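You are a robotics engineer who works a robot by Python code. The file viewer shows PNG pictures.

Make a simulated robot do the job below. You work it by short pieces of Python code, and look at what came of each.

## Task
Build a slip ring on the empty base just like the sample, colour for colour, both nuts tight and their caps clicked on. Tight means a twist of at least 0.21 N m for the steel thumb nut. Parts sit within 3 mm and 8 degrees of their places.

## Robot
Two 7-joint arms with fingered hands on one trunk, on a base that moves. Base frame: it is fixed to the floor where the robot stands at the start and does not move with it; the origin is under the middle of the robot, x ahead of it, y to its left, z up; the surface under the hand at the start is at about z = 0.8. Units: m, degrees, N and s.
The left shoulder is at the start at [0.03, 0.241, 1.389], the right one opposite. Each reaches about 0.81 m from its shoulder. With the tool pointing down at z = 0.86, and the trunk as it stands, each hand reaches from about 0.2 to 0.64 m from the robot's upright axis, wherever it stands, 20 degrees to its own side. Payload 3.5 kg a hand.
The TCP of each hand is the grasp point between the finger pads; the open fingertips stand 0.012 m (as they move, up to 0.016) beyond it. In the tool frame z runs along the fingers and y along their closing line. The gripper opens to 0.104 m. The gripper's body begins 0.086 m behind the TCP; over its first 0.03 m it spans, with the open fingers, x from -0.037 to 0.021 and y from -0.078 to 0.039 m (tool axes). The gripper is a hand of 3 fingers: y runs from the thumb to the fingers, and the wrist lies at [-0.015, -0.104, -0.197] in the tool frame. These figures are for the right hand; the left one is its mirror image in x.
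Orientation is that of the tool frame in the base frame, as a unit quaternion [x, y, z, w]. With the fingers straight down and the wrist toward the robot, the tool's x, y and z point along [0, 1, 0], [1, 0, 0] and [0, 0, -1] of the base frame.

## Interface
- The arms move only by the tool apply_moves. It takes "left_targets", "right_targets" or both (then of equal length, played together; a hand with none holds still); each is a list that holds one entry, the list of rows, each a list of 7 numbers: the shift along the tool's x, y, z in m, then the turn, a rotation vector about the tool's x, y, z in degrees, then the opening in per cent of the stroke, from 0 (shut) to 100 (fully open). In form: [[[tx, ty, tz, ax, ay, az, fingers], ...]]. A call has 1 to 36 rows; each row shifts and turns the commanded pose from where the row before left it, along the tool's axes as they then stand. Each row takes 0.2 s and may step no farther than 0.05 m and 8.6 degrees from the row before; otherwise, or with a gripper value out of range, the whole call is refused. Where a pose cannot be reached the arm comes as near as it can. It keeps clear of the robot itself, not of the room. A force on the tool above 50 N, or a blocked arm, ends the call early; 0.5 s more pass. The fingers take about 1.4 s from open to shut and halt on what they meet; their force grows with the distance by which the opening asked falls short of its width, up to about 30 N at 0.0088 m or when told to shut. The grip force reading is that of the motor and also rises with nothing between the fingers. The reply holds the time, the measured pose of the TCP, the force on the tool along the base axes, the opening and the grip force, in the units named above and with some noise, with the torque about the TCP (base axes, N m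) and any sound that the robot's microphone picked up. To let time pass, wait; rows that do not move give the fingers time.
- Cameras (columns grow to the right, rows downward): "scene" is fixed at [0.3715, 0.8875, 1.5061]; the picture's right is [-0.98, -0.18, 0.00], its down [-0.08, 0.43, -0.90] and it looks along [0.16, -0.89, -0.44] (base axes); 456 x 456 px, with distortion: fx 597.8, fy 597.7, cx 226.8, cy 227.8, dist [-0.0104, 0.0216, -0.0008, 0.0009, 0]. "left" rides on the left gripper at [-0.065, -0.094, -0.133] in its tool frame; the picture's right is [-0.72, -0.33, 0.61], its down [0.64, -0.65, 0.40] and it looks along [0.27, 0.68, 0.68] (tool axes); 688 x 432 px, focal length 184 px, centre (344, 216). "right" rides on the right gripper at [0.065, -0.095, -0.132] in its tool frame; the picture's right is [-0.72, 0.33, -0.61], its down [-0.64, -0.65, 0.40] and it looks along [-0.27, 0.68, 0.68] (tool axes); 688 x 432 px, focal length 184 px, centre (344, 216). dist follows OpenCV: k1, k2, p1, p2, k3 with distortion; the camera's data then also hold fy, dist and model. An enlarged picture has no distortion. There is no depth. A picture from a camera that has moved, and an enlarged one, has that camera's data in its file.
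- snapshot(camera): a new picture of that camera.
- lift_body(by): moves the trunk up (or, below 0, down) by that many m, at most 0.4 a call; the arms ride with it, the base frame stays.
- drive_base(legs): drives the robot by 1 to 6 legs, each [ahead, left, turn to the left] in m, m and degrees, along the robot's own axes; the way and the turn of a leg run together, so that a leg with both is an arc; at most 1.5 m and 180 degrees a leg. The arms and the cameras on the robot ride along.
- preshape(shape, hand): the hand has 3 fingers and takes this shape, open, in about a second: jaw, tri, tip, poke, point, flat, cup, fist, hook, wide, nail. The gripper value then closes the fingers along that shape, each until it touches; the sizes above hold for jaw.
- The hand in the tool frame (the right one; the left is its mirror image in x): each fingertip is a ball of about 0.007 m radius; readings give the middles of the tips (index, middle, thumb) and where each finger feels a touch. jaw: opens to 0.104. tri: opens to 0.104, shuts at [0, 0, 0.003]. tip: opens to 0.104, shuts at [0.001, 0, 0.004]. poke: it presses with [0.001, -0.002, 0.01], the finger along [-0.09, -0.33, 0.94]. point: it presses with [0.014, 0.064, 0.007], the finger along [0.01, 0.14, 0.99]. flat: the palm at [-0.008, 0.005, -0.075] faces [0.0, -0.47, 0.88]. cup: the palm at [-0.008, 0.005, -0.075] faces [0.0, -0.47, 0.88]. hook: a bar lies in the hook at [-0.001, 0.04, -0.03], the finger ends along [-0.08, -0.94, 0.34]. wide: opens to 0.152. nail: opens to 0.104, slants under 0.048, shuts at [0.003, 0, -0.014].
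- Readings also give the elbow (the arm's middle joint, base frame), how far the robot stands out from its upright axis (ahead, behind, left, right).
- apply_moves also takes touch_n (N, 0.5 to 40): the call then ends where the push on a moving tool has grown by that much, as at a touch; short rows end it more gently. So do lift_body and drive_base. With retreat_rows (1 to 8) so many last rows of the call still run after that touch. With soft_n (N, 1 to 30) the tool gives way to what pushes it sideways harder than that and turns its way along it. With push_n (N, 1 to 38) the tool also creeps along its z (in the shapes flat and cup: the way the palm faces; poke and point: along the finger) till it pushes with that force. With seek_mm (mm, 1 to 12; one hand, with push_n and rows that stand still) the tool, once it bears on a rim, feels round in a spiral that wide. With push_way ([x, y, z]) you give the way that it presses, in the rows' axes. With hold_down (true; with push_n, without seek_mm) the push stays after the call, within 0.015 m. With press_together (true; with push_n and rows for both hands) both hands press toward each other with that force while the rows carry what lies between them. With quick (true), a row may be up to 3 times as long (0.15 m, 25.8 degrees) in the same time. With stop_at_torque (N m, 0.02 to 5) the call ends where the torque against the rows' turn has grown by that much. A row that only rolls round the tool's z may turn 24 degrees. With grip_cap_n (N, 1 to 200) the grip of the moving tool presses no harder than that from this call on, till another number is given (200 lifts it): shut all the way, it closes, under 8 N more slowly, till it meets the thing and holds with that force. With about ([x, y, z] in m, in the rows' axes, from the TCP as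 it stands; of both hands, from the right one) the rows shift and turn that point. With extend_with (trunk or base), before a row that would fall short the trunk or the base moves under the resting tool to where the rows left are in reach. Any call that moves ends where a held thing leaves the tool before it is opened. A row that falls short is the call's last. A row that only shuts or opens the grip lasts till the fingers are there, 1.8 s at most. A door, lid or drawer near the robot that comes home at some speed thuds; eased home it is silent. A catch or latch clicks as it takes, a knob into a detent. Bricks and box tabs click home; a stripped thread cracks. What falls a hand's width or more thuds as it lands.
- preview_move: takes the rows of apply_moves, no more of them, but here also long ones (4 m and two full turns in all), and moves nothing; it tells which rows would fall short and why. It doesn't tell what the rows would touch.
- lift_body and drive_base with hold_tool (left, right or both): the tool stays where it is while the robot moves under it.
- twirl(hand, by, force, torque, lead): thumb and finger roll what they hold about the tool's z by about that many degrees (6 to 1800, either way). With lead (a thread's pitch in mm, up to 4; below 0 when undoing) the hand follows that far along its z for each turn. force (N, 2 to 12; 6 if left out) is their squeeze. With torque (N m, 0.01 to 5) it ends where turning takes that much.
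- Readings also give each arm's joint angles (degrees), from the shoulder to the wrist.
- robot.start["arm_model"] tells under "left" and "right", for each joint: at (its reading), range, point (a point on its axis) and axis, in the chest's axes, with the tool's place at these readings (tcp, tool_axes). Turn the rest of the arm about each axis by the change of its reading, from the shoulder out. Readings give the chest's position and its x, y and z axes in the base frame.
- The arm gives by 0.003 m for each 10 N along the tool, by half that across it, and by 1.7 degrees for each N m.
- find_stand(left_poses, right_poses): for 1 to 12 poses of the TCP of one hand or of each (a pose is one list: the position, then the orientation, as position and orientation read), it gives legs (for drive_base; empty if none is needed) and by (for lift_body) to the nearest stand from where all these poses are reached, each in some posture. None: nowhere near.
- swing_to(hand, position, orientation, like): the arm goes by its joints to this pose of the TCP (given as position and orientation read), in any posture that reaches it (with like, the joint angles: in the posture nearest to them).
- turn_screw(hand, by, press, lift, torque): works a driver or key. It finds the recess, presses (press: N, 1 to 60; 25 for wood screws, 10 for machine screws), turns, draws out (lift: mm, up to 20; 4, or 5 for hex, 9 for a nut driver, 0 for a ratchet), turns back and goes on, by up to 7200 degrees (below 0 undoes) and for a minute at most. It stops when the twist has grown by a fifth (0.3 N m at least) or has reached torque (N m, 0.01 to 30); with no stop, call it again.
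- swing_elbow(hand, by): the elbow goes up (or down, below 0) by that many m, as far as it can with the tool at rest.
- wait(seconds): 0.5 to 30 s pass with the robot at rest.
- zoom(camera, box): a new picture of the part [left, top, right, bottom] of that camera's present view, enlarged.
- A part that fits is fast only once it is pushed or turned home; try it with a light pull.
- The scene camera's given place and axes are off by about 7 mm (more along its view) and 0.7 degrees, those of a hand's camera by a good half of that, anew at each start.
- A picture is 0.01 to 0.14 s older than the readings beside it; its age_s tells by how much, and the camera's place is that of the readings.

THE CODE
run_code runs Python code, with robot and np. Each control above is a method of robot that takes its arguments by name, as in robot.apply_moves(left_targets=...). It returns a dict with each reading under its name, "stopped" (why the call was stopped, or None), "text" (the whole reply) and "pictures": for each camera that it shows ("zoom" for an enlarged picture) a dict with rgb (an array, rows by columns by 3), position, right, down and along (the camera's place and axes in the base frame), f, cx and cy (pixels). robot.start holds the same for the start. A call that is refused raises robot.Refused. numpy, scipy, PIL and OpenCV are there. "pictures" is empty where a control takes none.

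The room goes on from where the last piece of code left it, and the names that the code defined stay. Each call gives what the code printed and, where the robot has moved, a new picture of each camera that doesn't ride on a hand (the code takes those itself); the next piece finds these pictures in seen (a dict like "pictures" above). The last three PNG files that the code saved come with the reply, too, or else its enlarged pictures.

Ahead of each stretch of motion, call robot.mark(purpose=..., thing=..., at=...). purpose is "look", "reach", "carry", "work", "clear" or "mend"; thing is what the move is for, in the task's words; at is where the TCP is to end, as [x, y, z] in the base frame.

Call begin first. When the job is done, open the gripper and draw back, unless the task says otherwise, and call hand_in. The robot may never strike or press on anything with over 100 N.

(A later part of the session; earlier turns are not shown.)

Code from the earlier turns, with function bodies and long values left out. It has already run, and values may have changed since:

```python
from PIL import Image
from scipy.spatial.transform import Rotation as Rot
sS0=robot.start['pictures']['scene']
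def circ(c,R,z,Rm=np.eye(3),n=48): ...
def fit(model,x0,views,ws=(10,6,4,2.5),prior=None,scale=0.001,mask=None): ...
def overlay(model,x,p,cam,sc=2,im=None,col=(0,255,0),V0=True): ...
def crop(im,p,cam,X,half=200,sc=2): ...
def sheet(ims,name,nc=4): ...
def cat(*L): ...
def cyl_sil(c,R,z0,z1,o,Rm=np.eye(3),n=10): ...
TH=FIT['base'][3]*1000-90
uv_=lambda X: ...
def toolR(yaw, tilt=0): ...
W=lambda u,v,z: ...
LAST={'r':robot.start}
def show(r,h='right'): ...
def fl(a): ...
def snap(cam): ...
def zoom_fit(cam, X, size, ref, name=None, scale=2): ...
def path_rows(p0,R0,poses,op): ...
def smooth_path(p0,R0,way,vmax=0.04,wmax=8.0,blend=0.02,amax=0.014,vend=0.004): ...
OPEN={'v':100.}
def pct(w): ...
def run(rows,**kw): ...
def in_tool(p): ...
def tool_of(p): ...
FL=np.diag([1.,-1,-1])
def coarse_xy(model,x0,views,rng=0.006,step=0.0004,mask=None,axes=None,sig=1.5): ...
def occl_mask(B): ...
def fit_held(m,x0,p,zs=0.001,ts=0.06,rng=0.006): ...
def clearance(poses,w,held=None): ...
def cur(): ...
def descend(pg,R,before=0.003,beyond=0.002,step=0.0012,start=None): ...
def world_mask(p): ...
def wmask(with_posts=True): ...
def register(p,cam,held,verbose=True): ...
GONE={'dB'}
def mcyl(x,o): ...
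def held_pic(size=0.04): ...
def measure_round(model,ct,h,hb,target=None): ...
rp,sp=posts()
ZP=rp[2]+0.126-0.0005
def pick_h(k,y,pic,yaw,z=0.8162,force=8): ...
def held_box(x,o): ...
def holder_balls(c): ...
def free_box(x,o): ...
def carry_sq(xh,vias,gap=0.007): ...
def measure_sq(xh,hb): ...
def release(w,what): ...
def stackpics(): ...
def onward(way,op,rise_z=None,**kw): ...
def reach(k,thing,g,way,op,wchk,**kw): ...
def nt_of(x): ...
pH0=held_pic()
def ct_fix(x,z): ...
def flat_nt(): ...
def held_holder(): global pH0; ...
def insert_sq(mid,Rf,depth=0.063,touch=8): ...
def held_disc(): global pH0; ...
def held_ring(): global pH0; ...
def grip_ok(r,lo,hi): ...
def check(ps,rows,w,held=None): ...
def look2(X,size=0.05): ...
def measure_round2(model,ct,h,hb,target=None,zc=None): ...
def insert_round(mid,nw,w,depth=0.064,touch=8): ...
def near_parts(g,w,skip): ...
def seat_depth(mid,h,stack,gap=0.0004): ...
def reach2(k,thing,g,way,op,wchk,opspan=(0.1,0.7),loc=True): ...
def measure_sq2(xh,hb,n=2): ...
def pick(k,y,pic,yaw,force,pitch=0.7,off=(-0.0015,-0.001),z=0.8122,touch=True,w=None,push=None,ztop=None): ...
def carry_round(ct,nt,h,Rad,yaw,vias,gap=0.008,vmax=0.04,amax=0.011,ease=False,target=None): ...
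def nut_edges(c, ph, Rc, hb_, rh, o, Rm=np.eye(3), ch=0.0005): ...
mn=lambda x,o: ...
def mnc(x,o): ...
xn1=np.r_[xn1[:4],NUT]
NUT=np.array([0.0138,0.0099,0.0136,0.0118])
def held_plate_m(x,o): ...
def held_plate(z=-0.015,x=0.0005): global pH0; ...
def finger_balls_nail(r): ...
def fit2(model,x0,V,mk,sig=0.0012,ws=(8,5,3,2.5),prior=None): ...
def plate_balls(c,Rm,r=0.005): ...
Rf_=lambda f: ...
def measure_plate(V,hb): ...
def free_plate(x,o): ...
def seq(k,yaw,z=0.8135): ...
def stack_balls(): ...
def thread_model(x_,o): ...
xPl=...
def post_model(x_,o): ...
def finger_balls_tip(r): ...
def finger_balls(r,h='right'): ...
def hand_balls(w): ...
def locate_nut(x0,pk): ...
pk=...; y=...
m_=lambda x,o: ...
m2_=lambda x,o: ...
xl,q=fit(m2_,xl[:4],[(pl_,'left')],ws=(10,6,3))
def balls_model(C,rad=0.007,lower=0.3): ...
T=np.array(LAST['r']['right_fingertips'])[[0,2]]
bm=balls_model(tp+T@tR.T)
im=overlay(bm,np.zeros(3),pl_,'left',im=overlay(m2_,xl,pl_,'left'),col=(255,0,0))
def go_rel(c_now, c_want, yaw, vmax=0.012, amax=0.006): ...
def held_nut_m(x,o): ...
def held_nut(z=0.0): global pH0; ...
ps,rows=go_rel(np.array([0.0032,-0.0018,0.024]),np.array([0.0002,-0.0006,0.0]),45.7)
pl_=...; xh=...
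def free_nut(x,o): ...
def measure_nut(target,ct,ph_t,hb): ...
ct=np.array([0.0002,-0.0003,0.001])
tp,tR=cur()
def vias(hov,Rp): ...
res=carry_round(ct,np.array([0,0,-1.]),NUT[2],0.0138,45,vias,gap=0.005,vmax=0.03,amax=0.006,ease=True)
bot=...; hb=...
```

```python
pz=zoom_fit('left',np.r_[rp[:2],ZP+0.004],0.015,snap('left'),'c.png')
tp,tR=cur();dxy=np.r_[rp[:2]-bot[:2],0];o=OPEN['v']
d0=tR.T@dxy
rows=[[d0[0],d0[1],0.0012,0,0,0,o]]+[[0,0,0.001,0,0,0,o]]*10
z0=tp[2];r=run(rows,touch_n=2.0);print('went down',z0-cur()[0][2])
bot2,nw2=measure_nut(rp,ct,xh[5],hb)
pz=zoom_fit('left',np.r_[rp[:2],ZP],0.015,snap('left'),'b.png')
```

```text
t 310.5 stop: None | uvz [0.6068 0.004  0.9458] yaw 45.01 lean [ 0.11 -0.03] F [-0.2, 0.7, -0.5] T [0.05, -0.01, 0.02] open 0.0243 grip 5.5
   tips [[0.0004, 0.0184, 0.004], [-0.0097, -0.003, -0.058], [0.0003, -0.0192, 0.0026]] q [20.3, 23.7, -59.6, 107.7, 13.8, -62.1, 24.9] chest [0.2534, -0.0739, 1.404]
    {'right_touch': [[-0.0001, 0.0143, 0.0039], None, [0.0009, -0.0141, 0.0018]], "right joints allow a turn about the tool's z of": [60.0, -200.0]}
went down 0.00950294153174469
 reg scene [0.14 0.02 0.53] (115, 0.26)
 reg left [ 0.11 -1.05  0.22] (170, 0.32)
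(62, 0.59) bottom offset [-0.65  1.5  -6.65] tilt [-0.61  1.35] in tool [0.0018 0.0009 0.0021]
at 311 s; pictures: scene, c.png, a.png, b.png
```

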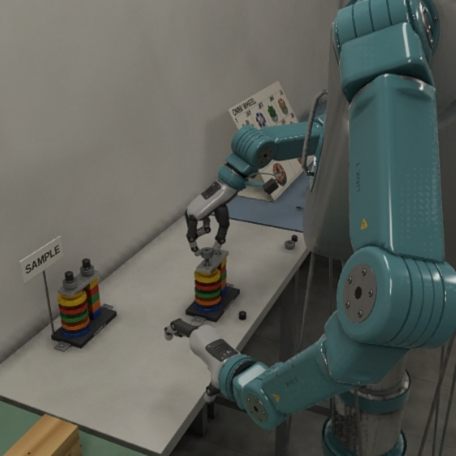

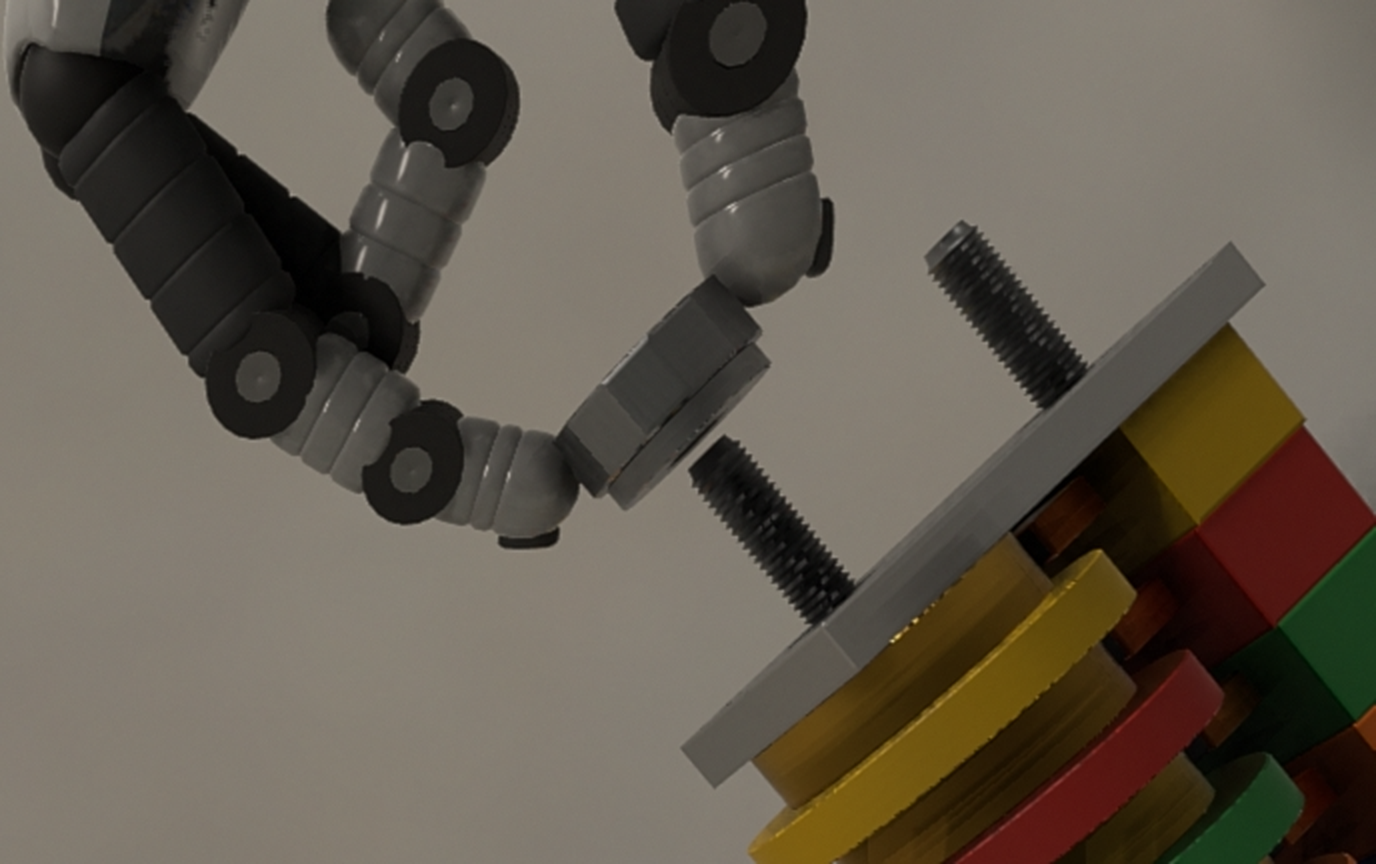

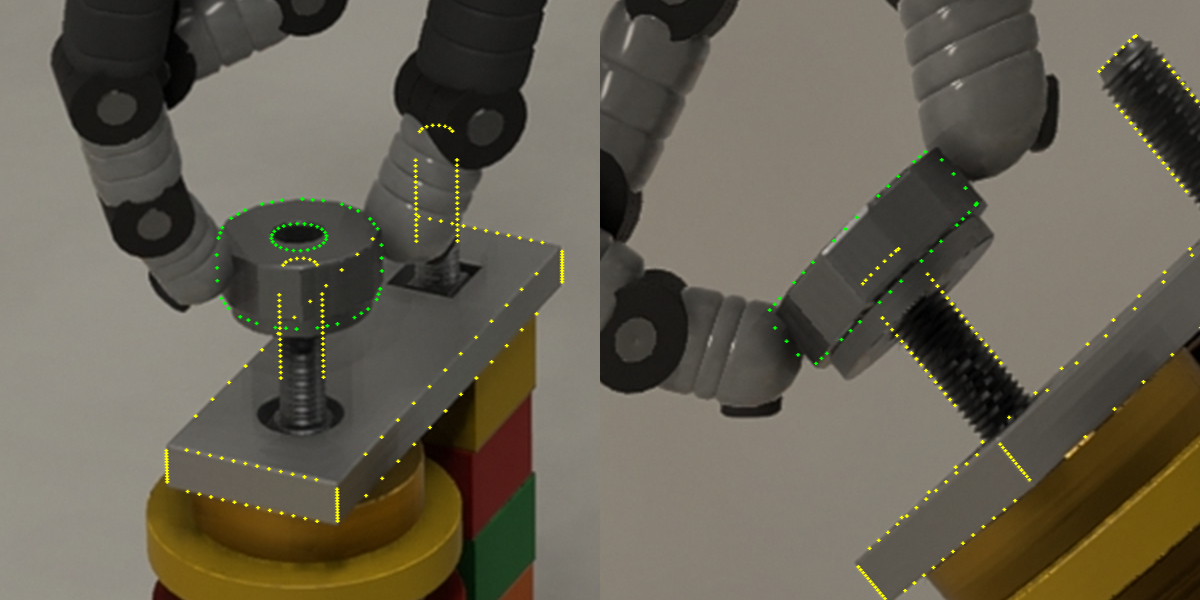

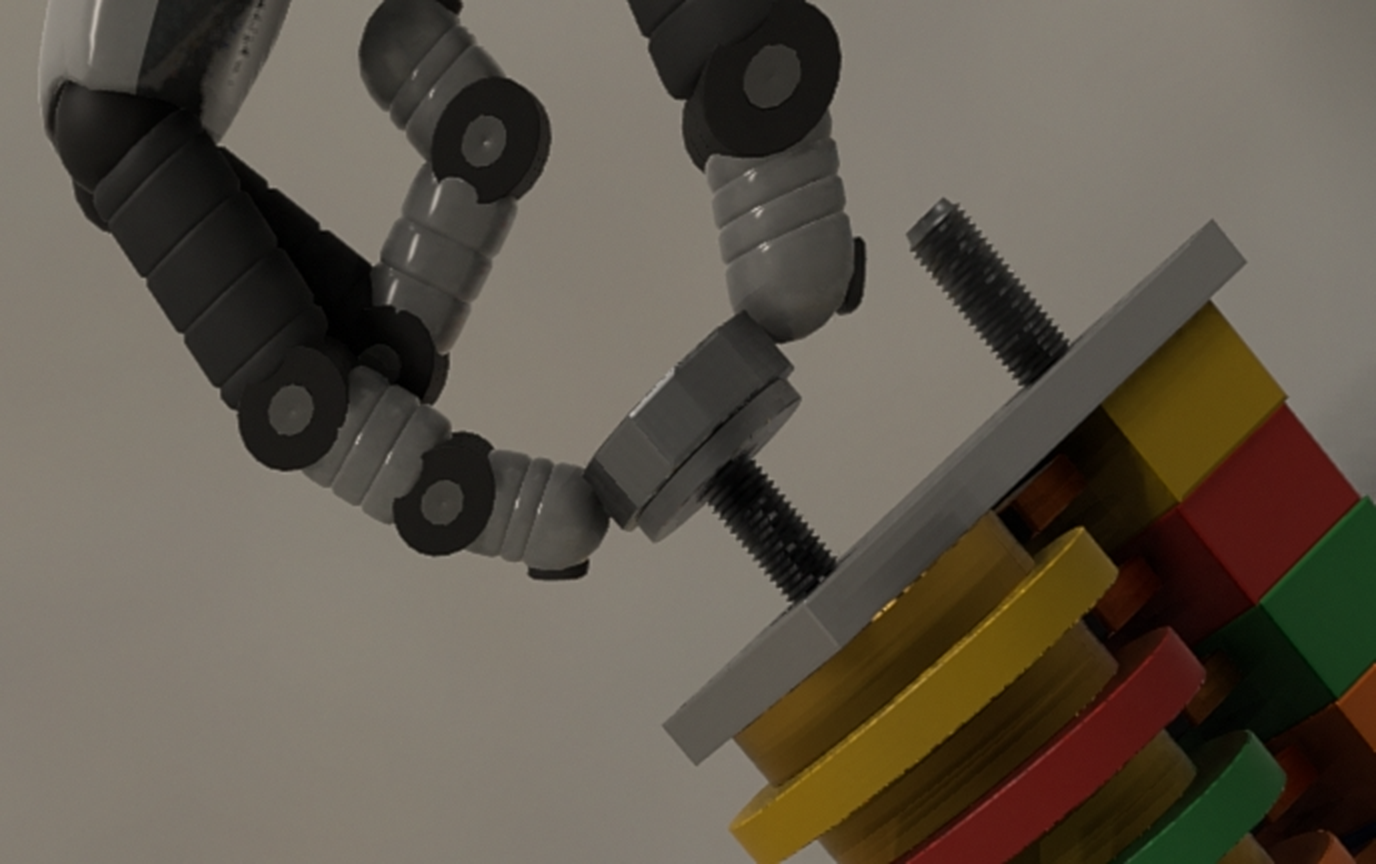

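```python
rows=[[0,0,0.0013,0,0,0,o]]*16
z0=cur()[0][2];r=run(rows,touch_n=2.2);print('went down',z0-cur()[0][2])
bot2,nw2=measure_nut(rp,ct,xh[5],hb)
pz=zoom_fit('left',np.r_[rp[:2],ZP-0.01],0.015,snap('left'),'b.png')
```

```text
t 313.5 stop: stopped in row 12 (right hand): the force on the tool changed by as much as was asked; the commanded pose now lies on the row's line, as far along as the tool got | uvz [0.6061 0.0033 0.9302] yaw 45.01 lean [ 0.11 -0.03] F [0.8, 1.1, -1.3] T [0.0, 0.01, 0.02] open 0.0242 grip 6.2
   tips [[0.0004, 0.0184, 0.004], [-0.0097, -0.003, -0.058], [0.0003, -0.0192, 0.0026]] q [19.6, 23.3, -59.9, 105.1, 12.9, -59.5, 24.6] chest [0.2535, -0.0739, 1.404]
    {'right_touch': [[0.0011, 0.0138, 0.0045], None, [0.0021, -0.0126, 0.0032]], "right joints allow a turn about the tool's z of": [60.0, -200.0], 'stopped in row 12 (right hand)': "the force on the tool changed by as much as was asked; the commanded pose now lies on the row's line, as far along as the tool got"}
went down 0.015026054470304251
 reg scene [ 0.12 -0.01  0.57] (115, 0.23)
 reg left [ 0.17 -1.09  0.22] (160, 0.28)
(79, 0.3) bottom offset [ -0.     0.06 -22.25] tilt [-0.06  0.22] in tool [-0.0004  0.0012  0.0027]
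at 314 s; pictures: scene, a.png, b.png
```

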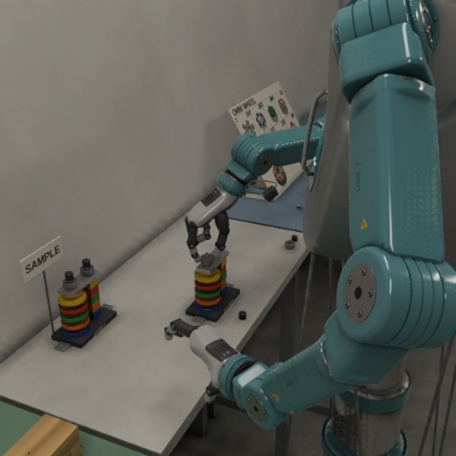

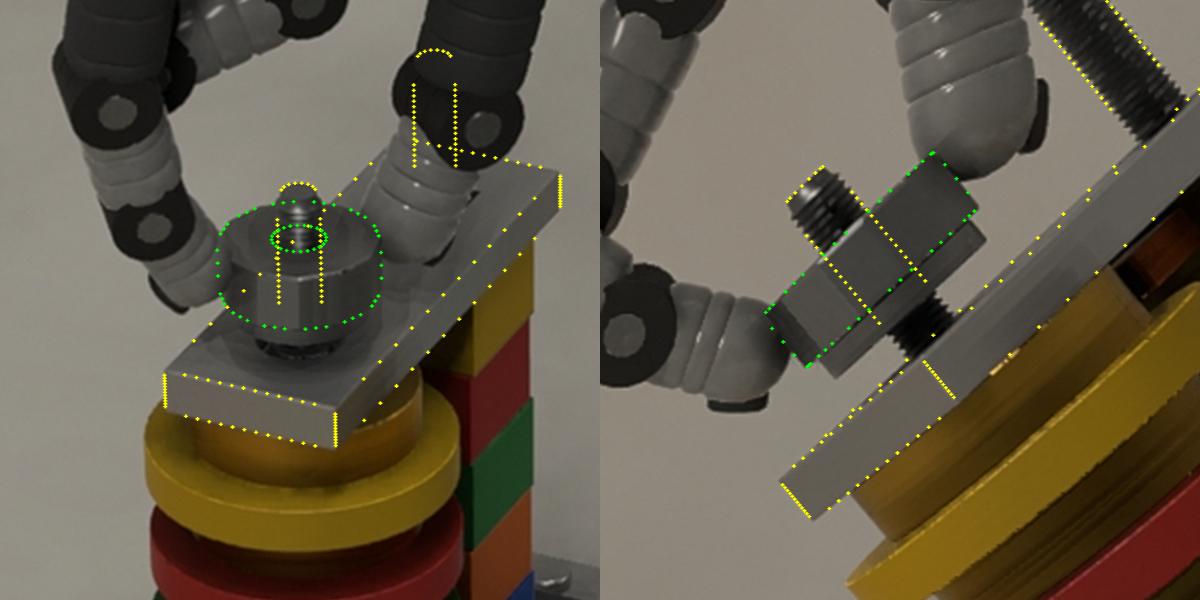

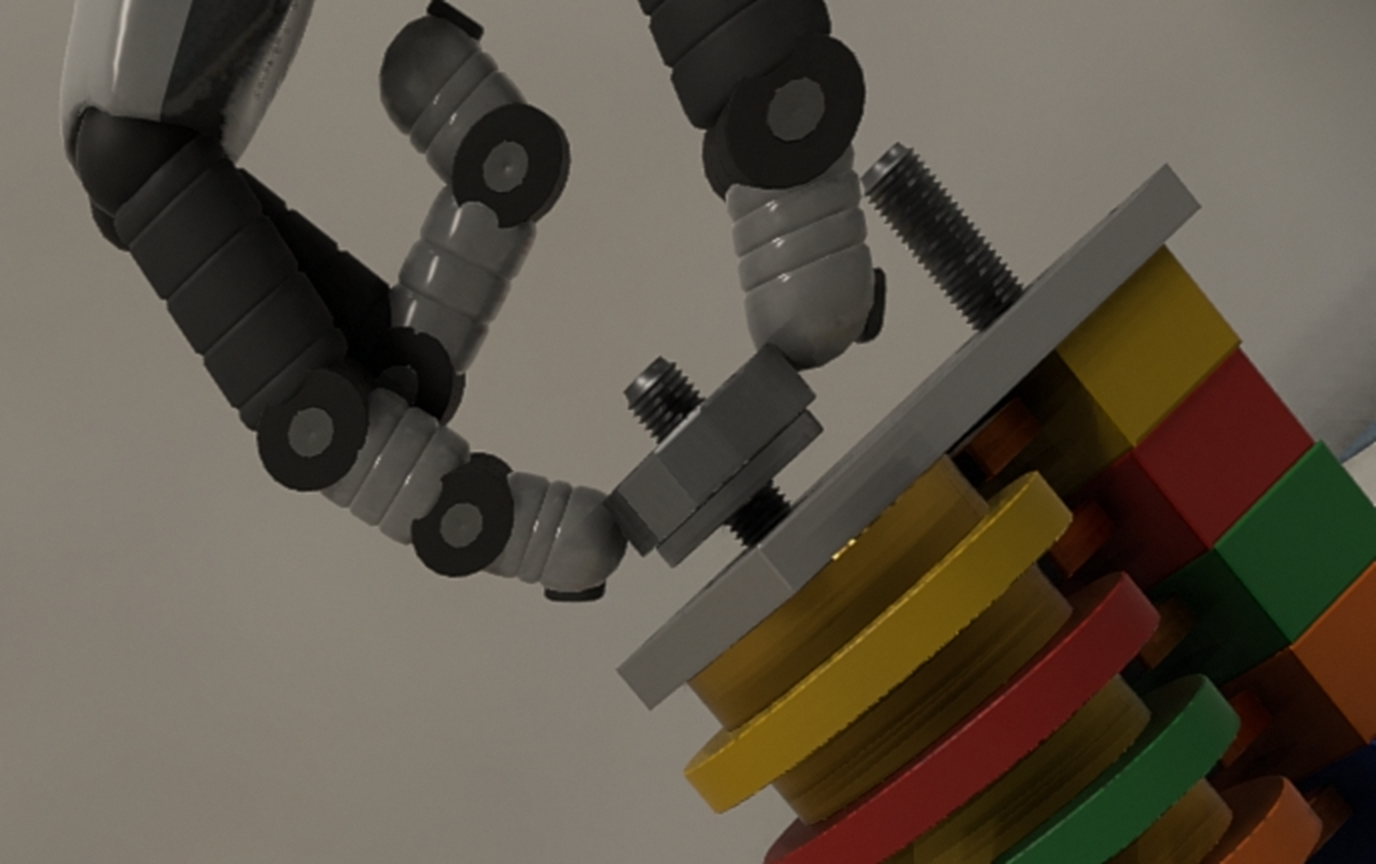

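```python
robot.mark(purpose='work',thing='steel thumb nut',at=fl(np.r_[rp[:2],0.925]))
r=robot.twirl(hand='right',by=720,force=6,torque=0.27,lead=1.25);show(r);print(r['text'][-700:])
def nut_height(target,z0):
    V=look2(np.r_[target[:2],ZP-0.012],0.04);hb_=np.array([[*(cur()[1].T@(np.r_[target[:2],z0-0.007]-cur()[0])),0.016]])
    VR=[register(p,c,hb_,False) for p,c in V];mk=wmask(False);best=None
    m_=lambda x,o:nut_edges(np.r_[target[:2],x[0]],x[1]*100,NUT[0],NUT[1],0.0046,o)
    for z in np.arange(z0-0.004,z0+0.0025,0.001):
        for ph in(0,10,20):
            x,q=fit(m_,[z,np.radians(ph)/100],VR,ws=(5,3),mask=mk)
            sc=q[1]*80/q[0]
            if best is None or sc<best[0]: best=(sc,x,q)
    x=best[1];sheet([crop(overlay(m_,x,p,c,im=overlay(post_model,None,p,c,col=(255,255,0))),p,c,np.r_[target[:2],x[0]-0.005],300) for p,c in VR],'a.png',2)
    tp,tR=cur();print('nut top',round(x[0],5),'above plate',round((x[0]-xPl[2])*1000,2),'phase',round(np.degrees(x[1]*100)%30,1),best[2],'in tool',tR.T@(np.r_[target[:2],x[0]]-tp));return x
xz=nut_height(rp,0.927)
```

```text
t 349.5 stop: None | uvz [0.6066 0.0031 0.9298] yaw 45.01 lean [ 0.11 -0.03] F [-0.5, -0.1, -0.1] T [0.02, 0.02, 0.03] open 0.0287 grip 0.0
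   tips [[0.0086, 0.0226, 0.0049], [-0.009, -0.0025, -0.0513], [-0.0084, -0.0221, 0.0028]] q [19.5, 23.3, -59.9, 104.8, 12.9, -59.1, 24.5] chest [0.2534, -0.074, 1.404]
    {'fingers rolled': 722.0, 'strokes': 18}
1516, 0.9298]
right_orientation: [0.498, 0.867, 0.0, 0.001]
right_contact_force: [-0.5, -0.1, -0.1]
right_ft_torque: [0.02, 0.02, 0.03]
right_opening: 0.0287
right_gripper_force: 0.0
right_shape: tip
right_fingertips: [[0.0086, 0.0226, 0.0049], [-0.009, -0.0025, -0.0513], [-0.0084, -0.0221, 0.0028]]
right_joint angles: [19.5, 23.3, -59.9, 104.8, 12.9, -59.1, 24.5]
right_elbow: [0.3251, -0.4236, 1.1343]
trunk travel left (down, up): [-0.498, 0.256]
robot x, y, heading: [0.2439, -0.075, -9.2]
stands out: [0.397, 0.24, 0.526, 0.406]
chest position: [0.2534, -0.074, 1.404]
chest axes: [[0.9866, -0.1615, -0.0232], [0.1616, 0.9869, 0.0], [0.0229, -0.0038, 0.9997]]
fingers rolled: 722.0
strokes: 18
nut top 0.92579 above plate 16.28 phase 1.2 (95, 0.24) in tool [0.0012 0.001  0.0039]
at 350 s; pictures: scene, a.png
```

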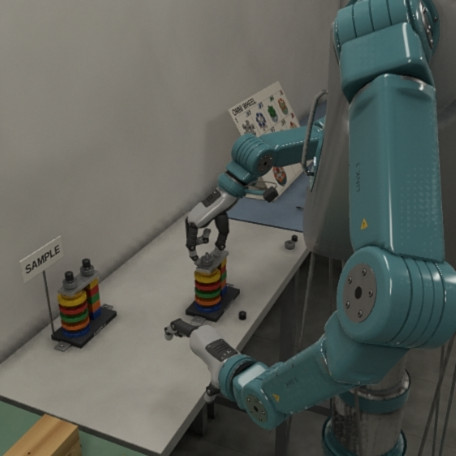

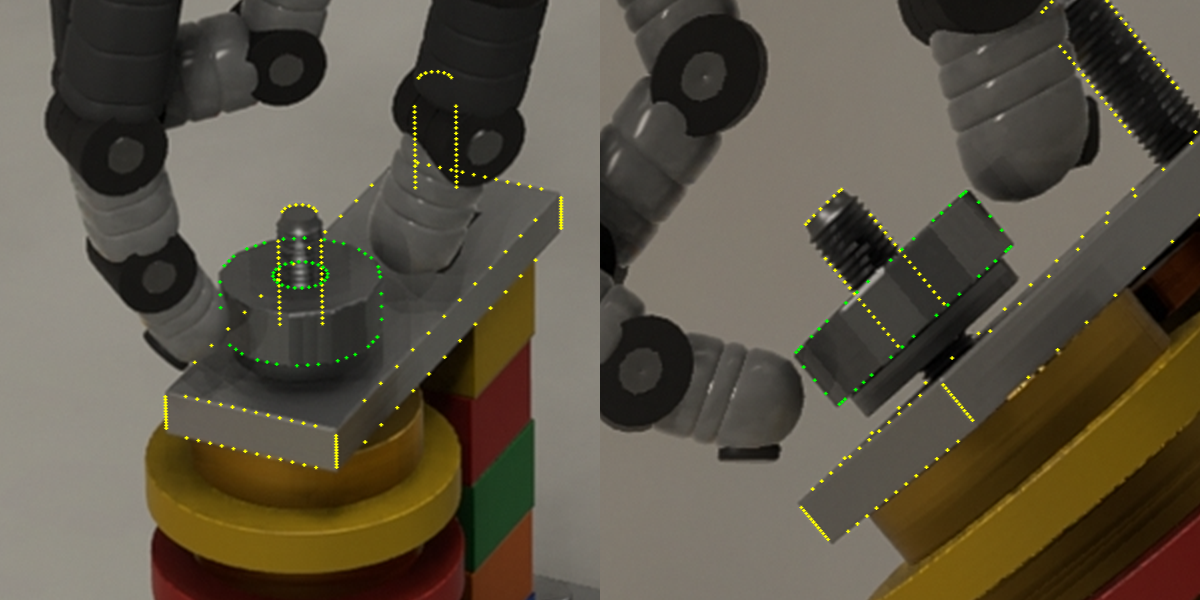

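```python
r=run([[0.0004,0.0005,0.0018,0,0,0,pct(0.034)],[0.0003,0.0003,0.0017,0,0,0,pct(0.034)]])
r=robot.twirl(hand='right',by=1080,force=7,torque=0.28,lead=1.25);show(r);print(r['text'].split('chest axes')[1])
xz=nut_height(rp,0.924)
```

```text
t 350.2 stop: None | uvz [0.6069 0.0057 0.9257] yaw 45.01 lean [0.03 0.11] F [-0.1, 0.5, -0.1] T [-0.03, 0.0, 0.02] open 0.031 grip 0.1
   tips [[0.001, 0.0242, 0.005], [-0.0086, -0.0042, -0.0479], [-0.0013, -0.025, 0.0024]] q [19.4, 22.7, -60.1, 103.9, 12.5, -58.6, 24.5] chest [0.2534, -0.0739, 1.404]
    {"right joints allow a turn about the tool's z of": [60.0, -200.0]}
t 419.8 stop: None | uvz [0.6133 0.0132 0.922 ] yaw 95.47 lean [-0.57  0.6 ] F [0.5, -0.2, 0.0] T [0.02, 0.0, -0.02] open 0.0345 grip 0.0
   tips [[0.0001, 0.0242, 0.0042], [-0.0088, -0.0036, -0.0468], [-0.0007, -0.0264, 0.0024]] q [31.2, 20.2, -58.7, 85.4, 63.0, -58.9, -47.8] chest [0.2533, -0.0741, 1.4044]
    {'left_mean force': [0.05, -0.27, -0.14], 'right_mean force': [2.93, -0.68, 0.52], 'fingers rolled': 1080.0, 'strokes': 21}
: [[0.9866, -0.1615, -0.023], [0.1616, 0.9869, 0.0001], [0.0227, -0.0038, 0.9997]]
fingers rolled: 1080.0
strokes: 21
nut top 0.92368 above plate 14.17 phase 11.3 (88, 0.56) in tool [ 0.0073 -0.0087 -0.0019]
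at 420 s; pictures: scene, a.png
```

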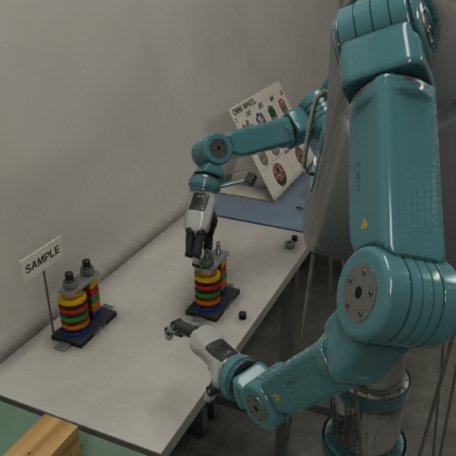

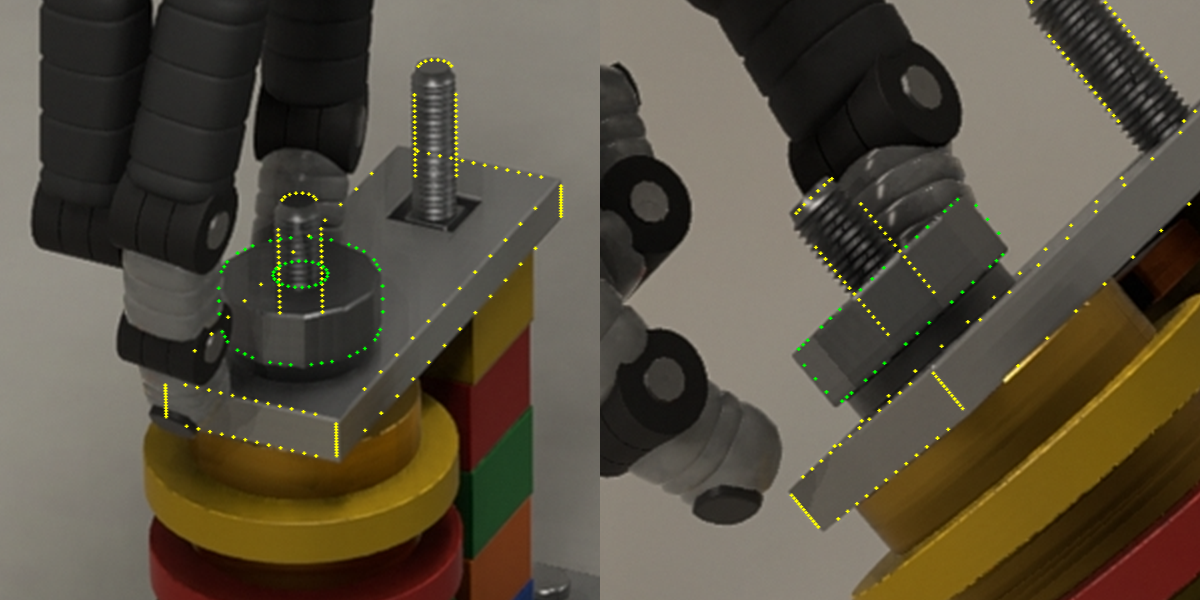

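```python
print(r['text'])
c=np.r_[rp[:2],0.92];zoom_fit('scene',c,0.05,sS0,'a.png');zoom_fit('left',c,0.05,snap('left'),'b.png');pk=zoom_fit('right',c,0.045,snap('right'),'c.png')
```

```text
time_s: 419.8
left_position: [0.5563, 0.129, 0.8807]
left_orientation: [0.853, 0.395, 0.143, 0.31]
left_contact_force: [-0.7, -0.2, -0.4]
left_mean force: [0.05, -0.27, -0.14]
left_ft_torque: [0.03, 0.0, 0.04]
left_opening: 0.1039
left_gripper_force: 0.2
left_shape: jaw
left_fingertips: [[-0.0057, 0.0586, 0.0034], [0.0105, 0.0592, 0.0042], [-0.0003, -0.059, 0.0022]]
left_joint angles: [-20.2, 47.6, -39.8, 85.8, 34.7, 37.1, -4.9]
left_elbow: [0.2883, 0.3781, 1.1964]
right_position: [0.5964, -0.1435, 0.922]
right_orientation: [0.081, 0.997, 0.006, -0.004]
right_contact_force: [0.5, -0.2, 0.0]
right_mean force: [2.93, -0.68, 0.52]
right_ft_torque: [0.02, 0.0, -0.02]
right_opening: 0.0345
right_gripper_force: 0.0
right_shape: tip
right_fingertips: [[0.0001, 0.0242, 0.0042], [-0.0088, -0.0036, -0.0468], [-0.0007, -0.0264, 0.0024]]
right_joint angles: [31.2, 20.2, -58.7, 85.4, 63.0, -58.9, -47.8]
right_elbow: [0.3781, -0.4233, 1.1596]
trunk travel left (down, up): [-0.498, 0.256]
robot x, y, heading: [0.2439, -0.0751, -9.2]
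stands out: [0.427, 0.24, 0.526, 0.397]
chest position: [0.2533, -0.0741, 1.4044]
chest axes: [[0.9866, -0.1615, -0.023], [0.1616, 0.9869, 0.0001], [0.0227, -0.0038, 0.9997]]
fingers rolled: 1080.0
strokes: 21
at 420 s; pictures: a.png, b.png, c.png
```

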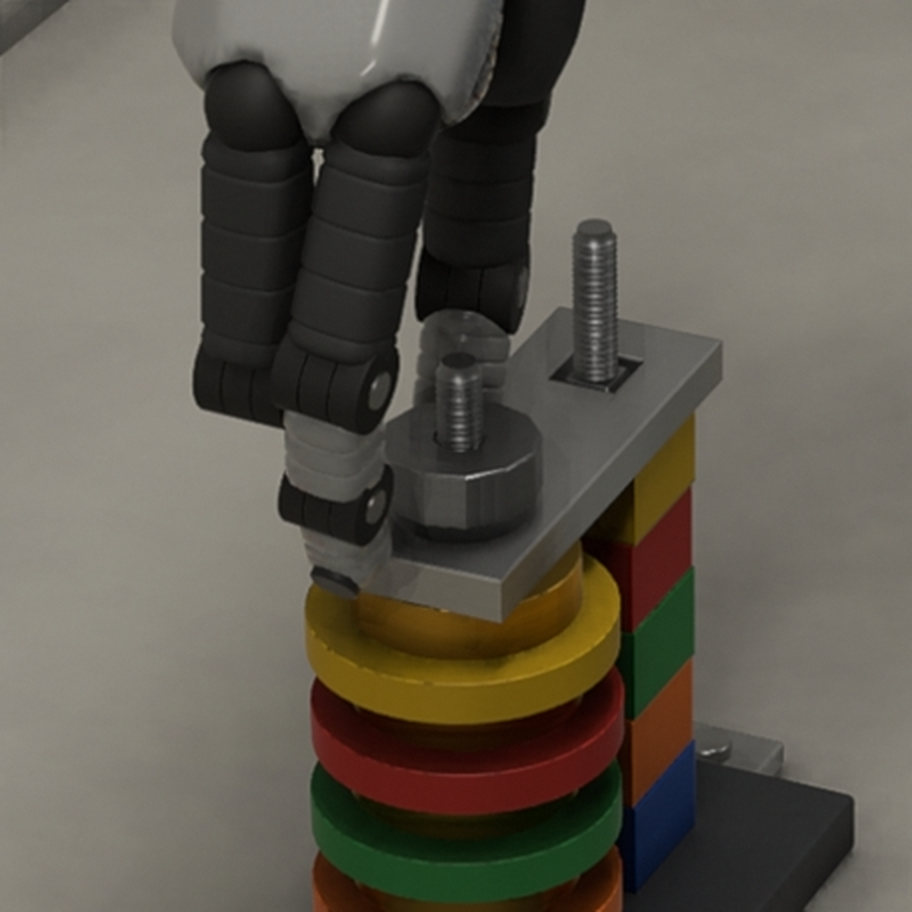

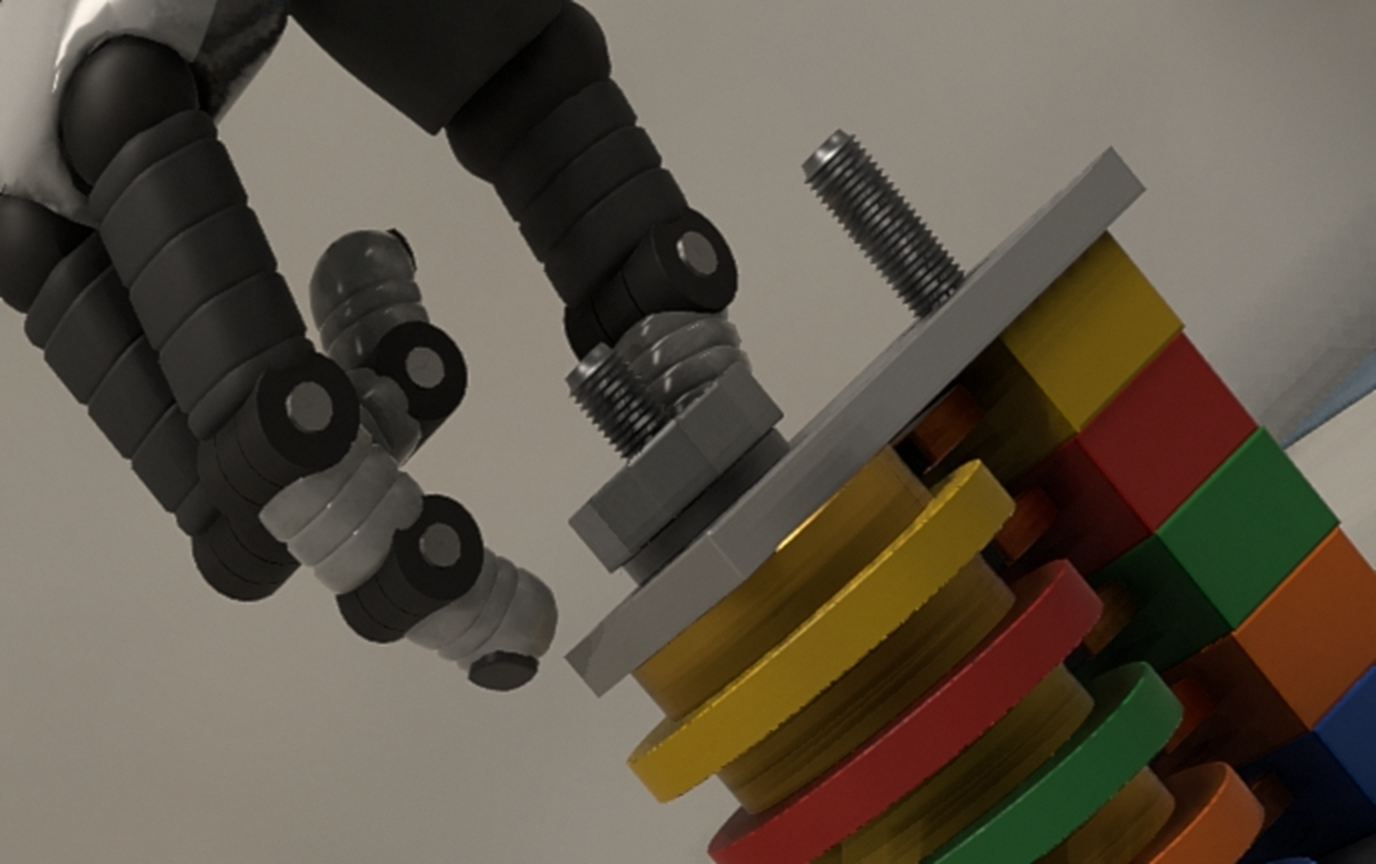

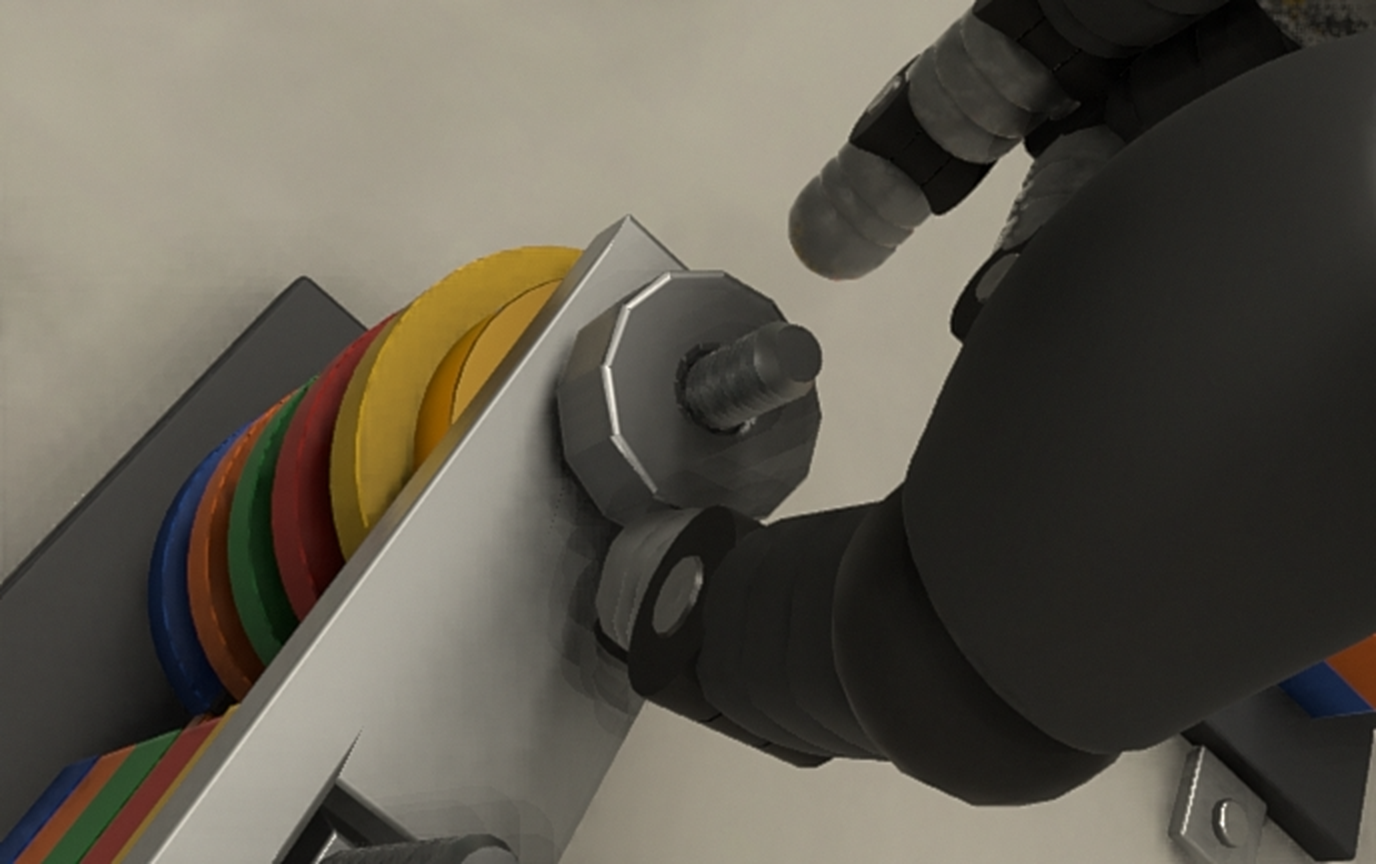

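```python
def nut_in_tool(target,ztop,pk=None,ph0=None):
    if pk is None: pk=zoom_fit('right',np.r_[target[:2],ztop],0.03,snap('right'))
    tp,tR=tool_of(pk);B=finger_balls(LAST['r']);B[:,:3]=tp+B[:,:3]@tR.T
    B=np.vstack([B,[[*target[:2],z,0.0048] for z in np.arange(ztop,ZP,0.002)]]);mk=occl_mask(B)
    def m_(x,o):
        P,T,N=circ(np.r_[x[:2],x[2]+ZP-0.9236+0.0002],0.0029,0,n=16)
        return cat(nut_edges(x[:3],x[3]*100,NUT[0],NUT[1],0,o),cyl_sil(np.r_[x[:2],x[2]],0.0037,0.003,0.012,o,n=6))
    mk2=lambda P,uv,o:np.r_[mk(P[:-12],uv[:-12],o),np.ones(12,bool)]
    best=None
    for ph in([0,7.5,15,22.5] if ph0 is None else [ph0]):
        x=coarse_xy(m_,np.r_[target[:2],ztop,np.radians(ph)/100],[(pk,'right')],rng=0.004,mask=mk2)
        x,q=fit(m_,x,[(pk,'right')],ws=(8,5,3),mask=mk2,prior=lambda x:np.array([(x[2]-ztop)/0.0008]))
        if best is None or q[1]/q[0]<best[1][1]/best[1][0]: best=(x,q)
    x,q=best;Image.fromarray(overlay(m_,x,pk,'right')).save('a.png');c=tR.T@(x[:3]-tp)
    fy=(np.degrees(x[3]*100)+15-TH)%30;print('nut in tool',c,'flat yaw',round(fy,1),q,uv_(x[:3]));return c,fy
cN,fy=nut_in_tool(rp,0.9236)
print(list(LAST['r'].keys()));print(robot.snapshot(camera='left').keys())
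```

```text
nut in tool [ 0.0076 -0.0093 -0.0029] flat yaw 8.5 (34, 0.53) [0.6056 0.0032 0.9245]
['stopped', 'text', 'time_s', 'left_position', 'left_orientation', 'left_contact_force', 'left_mean force', 'left_ft_torque', 'left_opening', 'left_gripper_force', 'left_shape', 'left_fingertips', 'left_joint angles', 'left_elbow', 'right_position', 'right_orientation', 'right_contact_force', 'right_mean force', 'right_ft_torque', 'right_opening', 'right_gripper_force', 'right_shape', 'right_fingertips', 'right_joint angles', 'right_elbow', 'trunk travel left (down, up)', 'robot x, y, heading', 'stands out', 'chest position', 'chest axes', 'fingers rolled', 'strokes', 'pictures']
dict_keys(['stopped', 'text', 'taken', 'pictures'])
at 420 s; pictures: a.png
```

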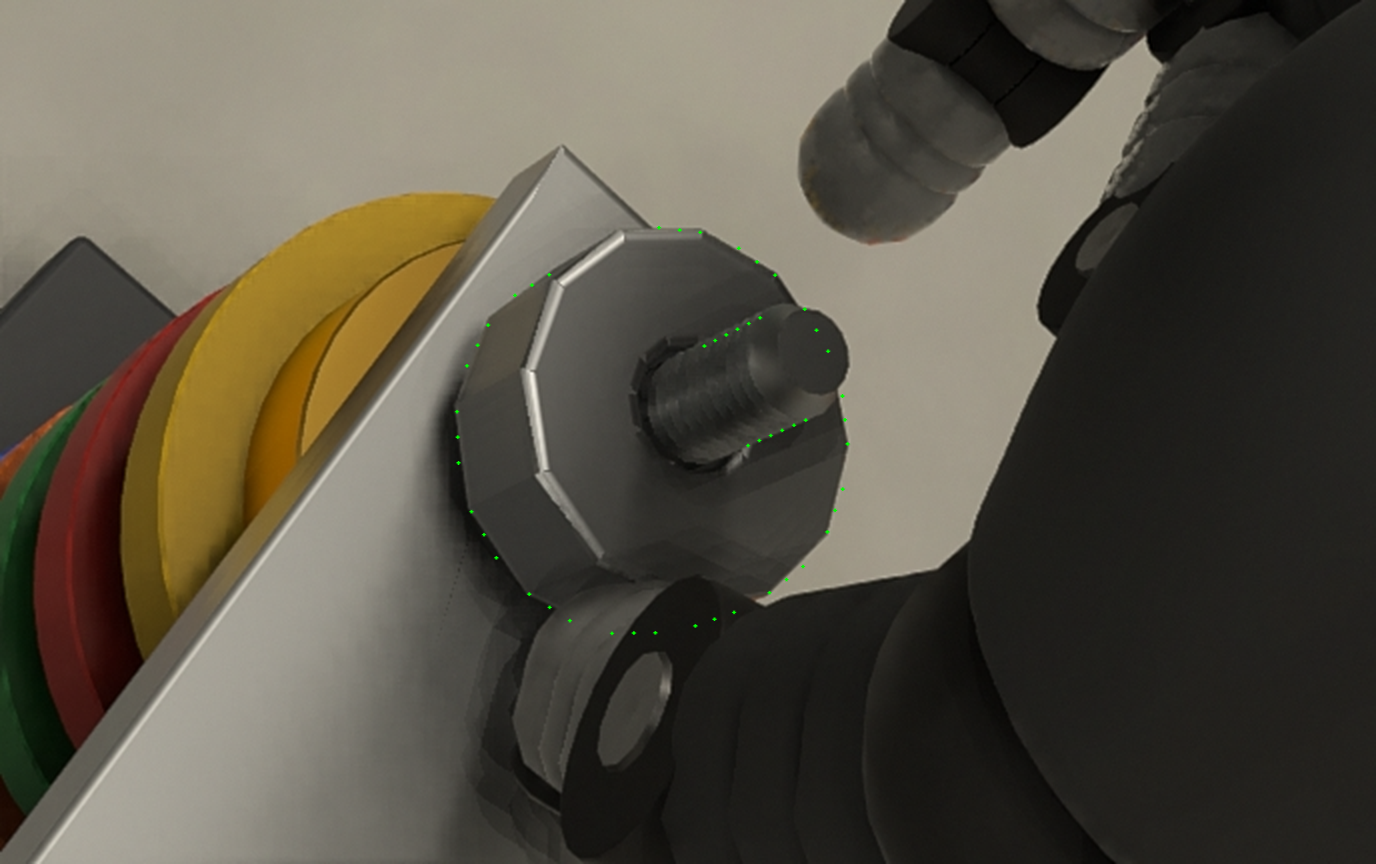

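```python
tp,tR=cur();X=tp+tR@np.array([0.0075,-0.009,-0.0024]);R=toolR(TH+70);p=X-R@np.array([0.0,-0.0007,-0.001])
ps=smooth_path(tp,tR,[(tp+(p-tp)*0.6,Rot.from_matrix([tR,tR,tR,R]).mean().as_matrix(),0.02),(p,R)],vmax=0.03,wmax=7,amax=0.02,vend=0.004)
rows=path_rows(tp,tR,ps,pct(0.038));print(len(rows),robot.preview_move(right_targets=[rows])['text'].split('\n')[0],clearance(ps,0.038))
robot.mark(purpose='mend',thing='steel thumb nut',at=fl(p))
r=run(rows);cN,fy=nut_in_tool(rp,0.9236)
zoom_fit('left',np.r_[rp[:2],0.92],0.03,snap('left'),'b.png');
```

```text
6 every row is in reach {'rp': 3, 'sp': 10, 'stack': 0, 'stack_s': 6}
t 421.2 stop: None | uvz [0.6067 0.0049 0.9237] yaw 69.74 lean [-0.12 -0.11] F [-0.5, -0.4, 0.3] T [0.0, 0.0, 0.01] open 0.0371 grip 0.1
   tips [[-0.0004, 0.0261, 0.0043], [-0.0088, -0.0036, -0.0468], [0.0001, -0.0273, 0.0029]] q [20.4, 22.3, -53.7, 98.1, 37.1, -55.8, -14.7] chest [0.2532, -0.074, 1.4044]
    {"right joints allow a turn about the tool's z of": [60.0, -170.0]}
nut in tool [ 0.0005  0.0004 -0.0009] flat yaw 14.2 (32, 0.52) [0.605  0.0041 0.924 ]
at 421 s; pictures: scene, a.png, b.png
```

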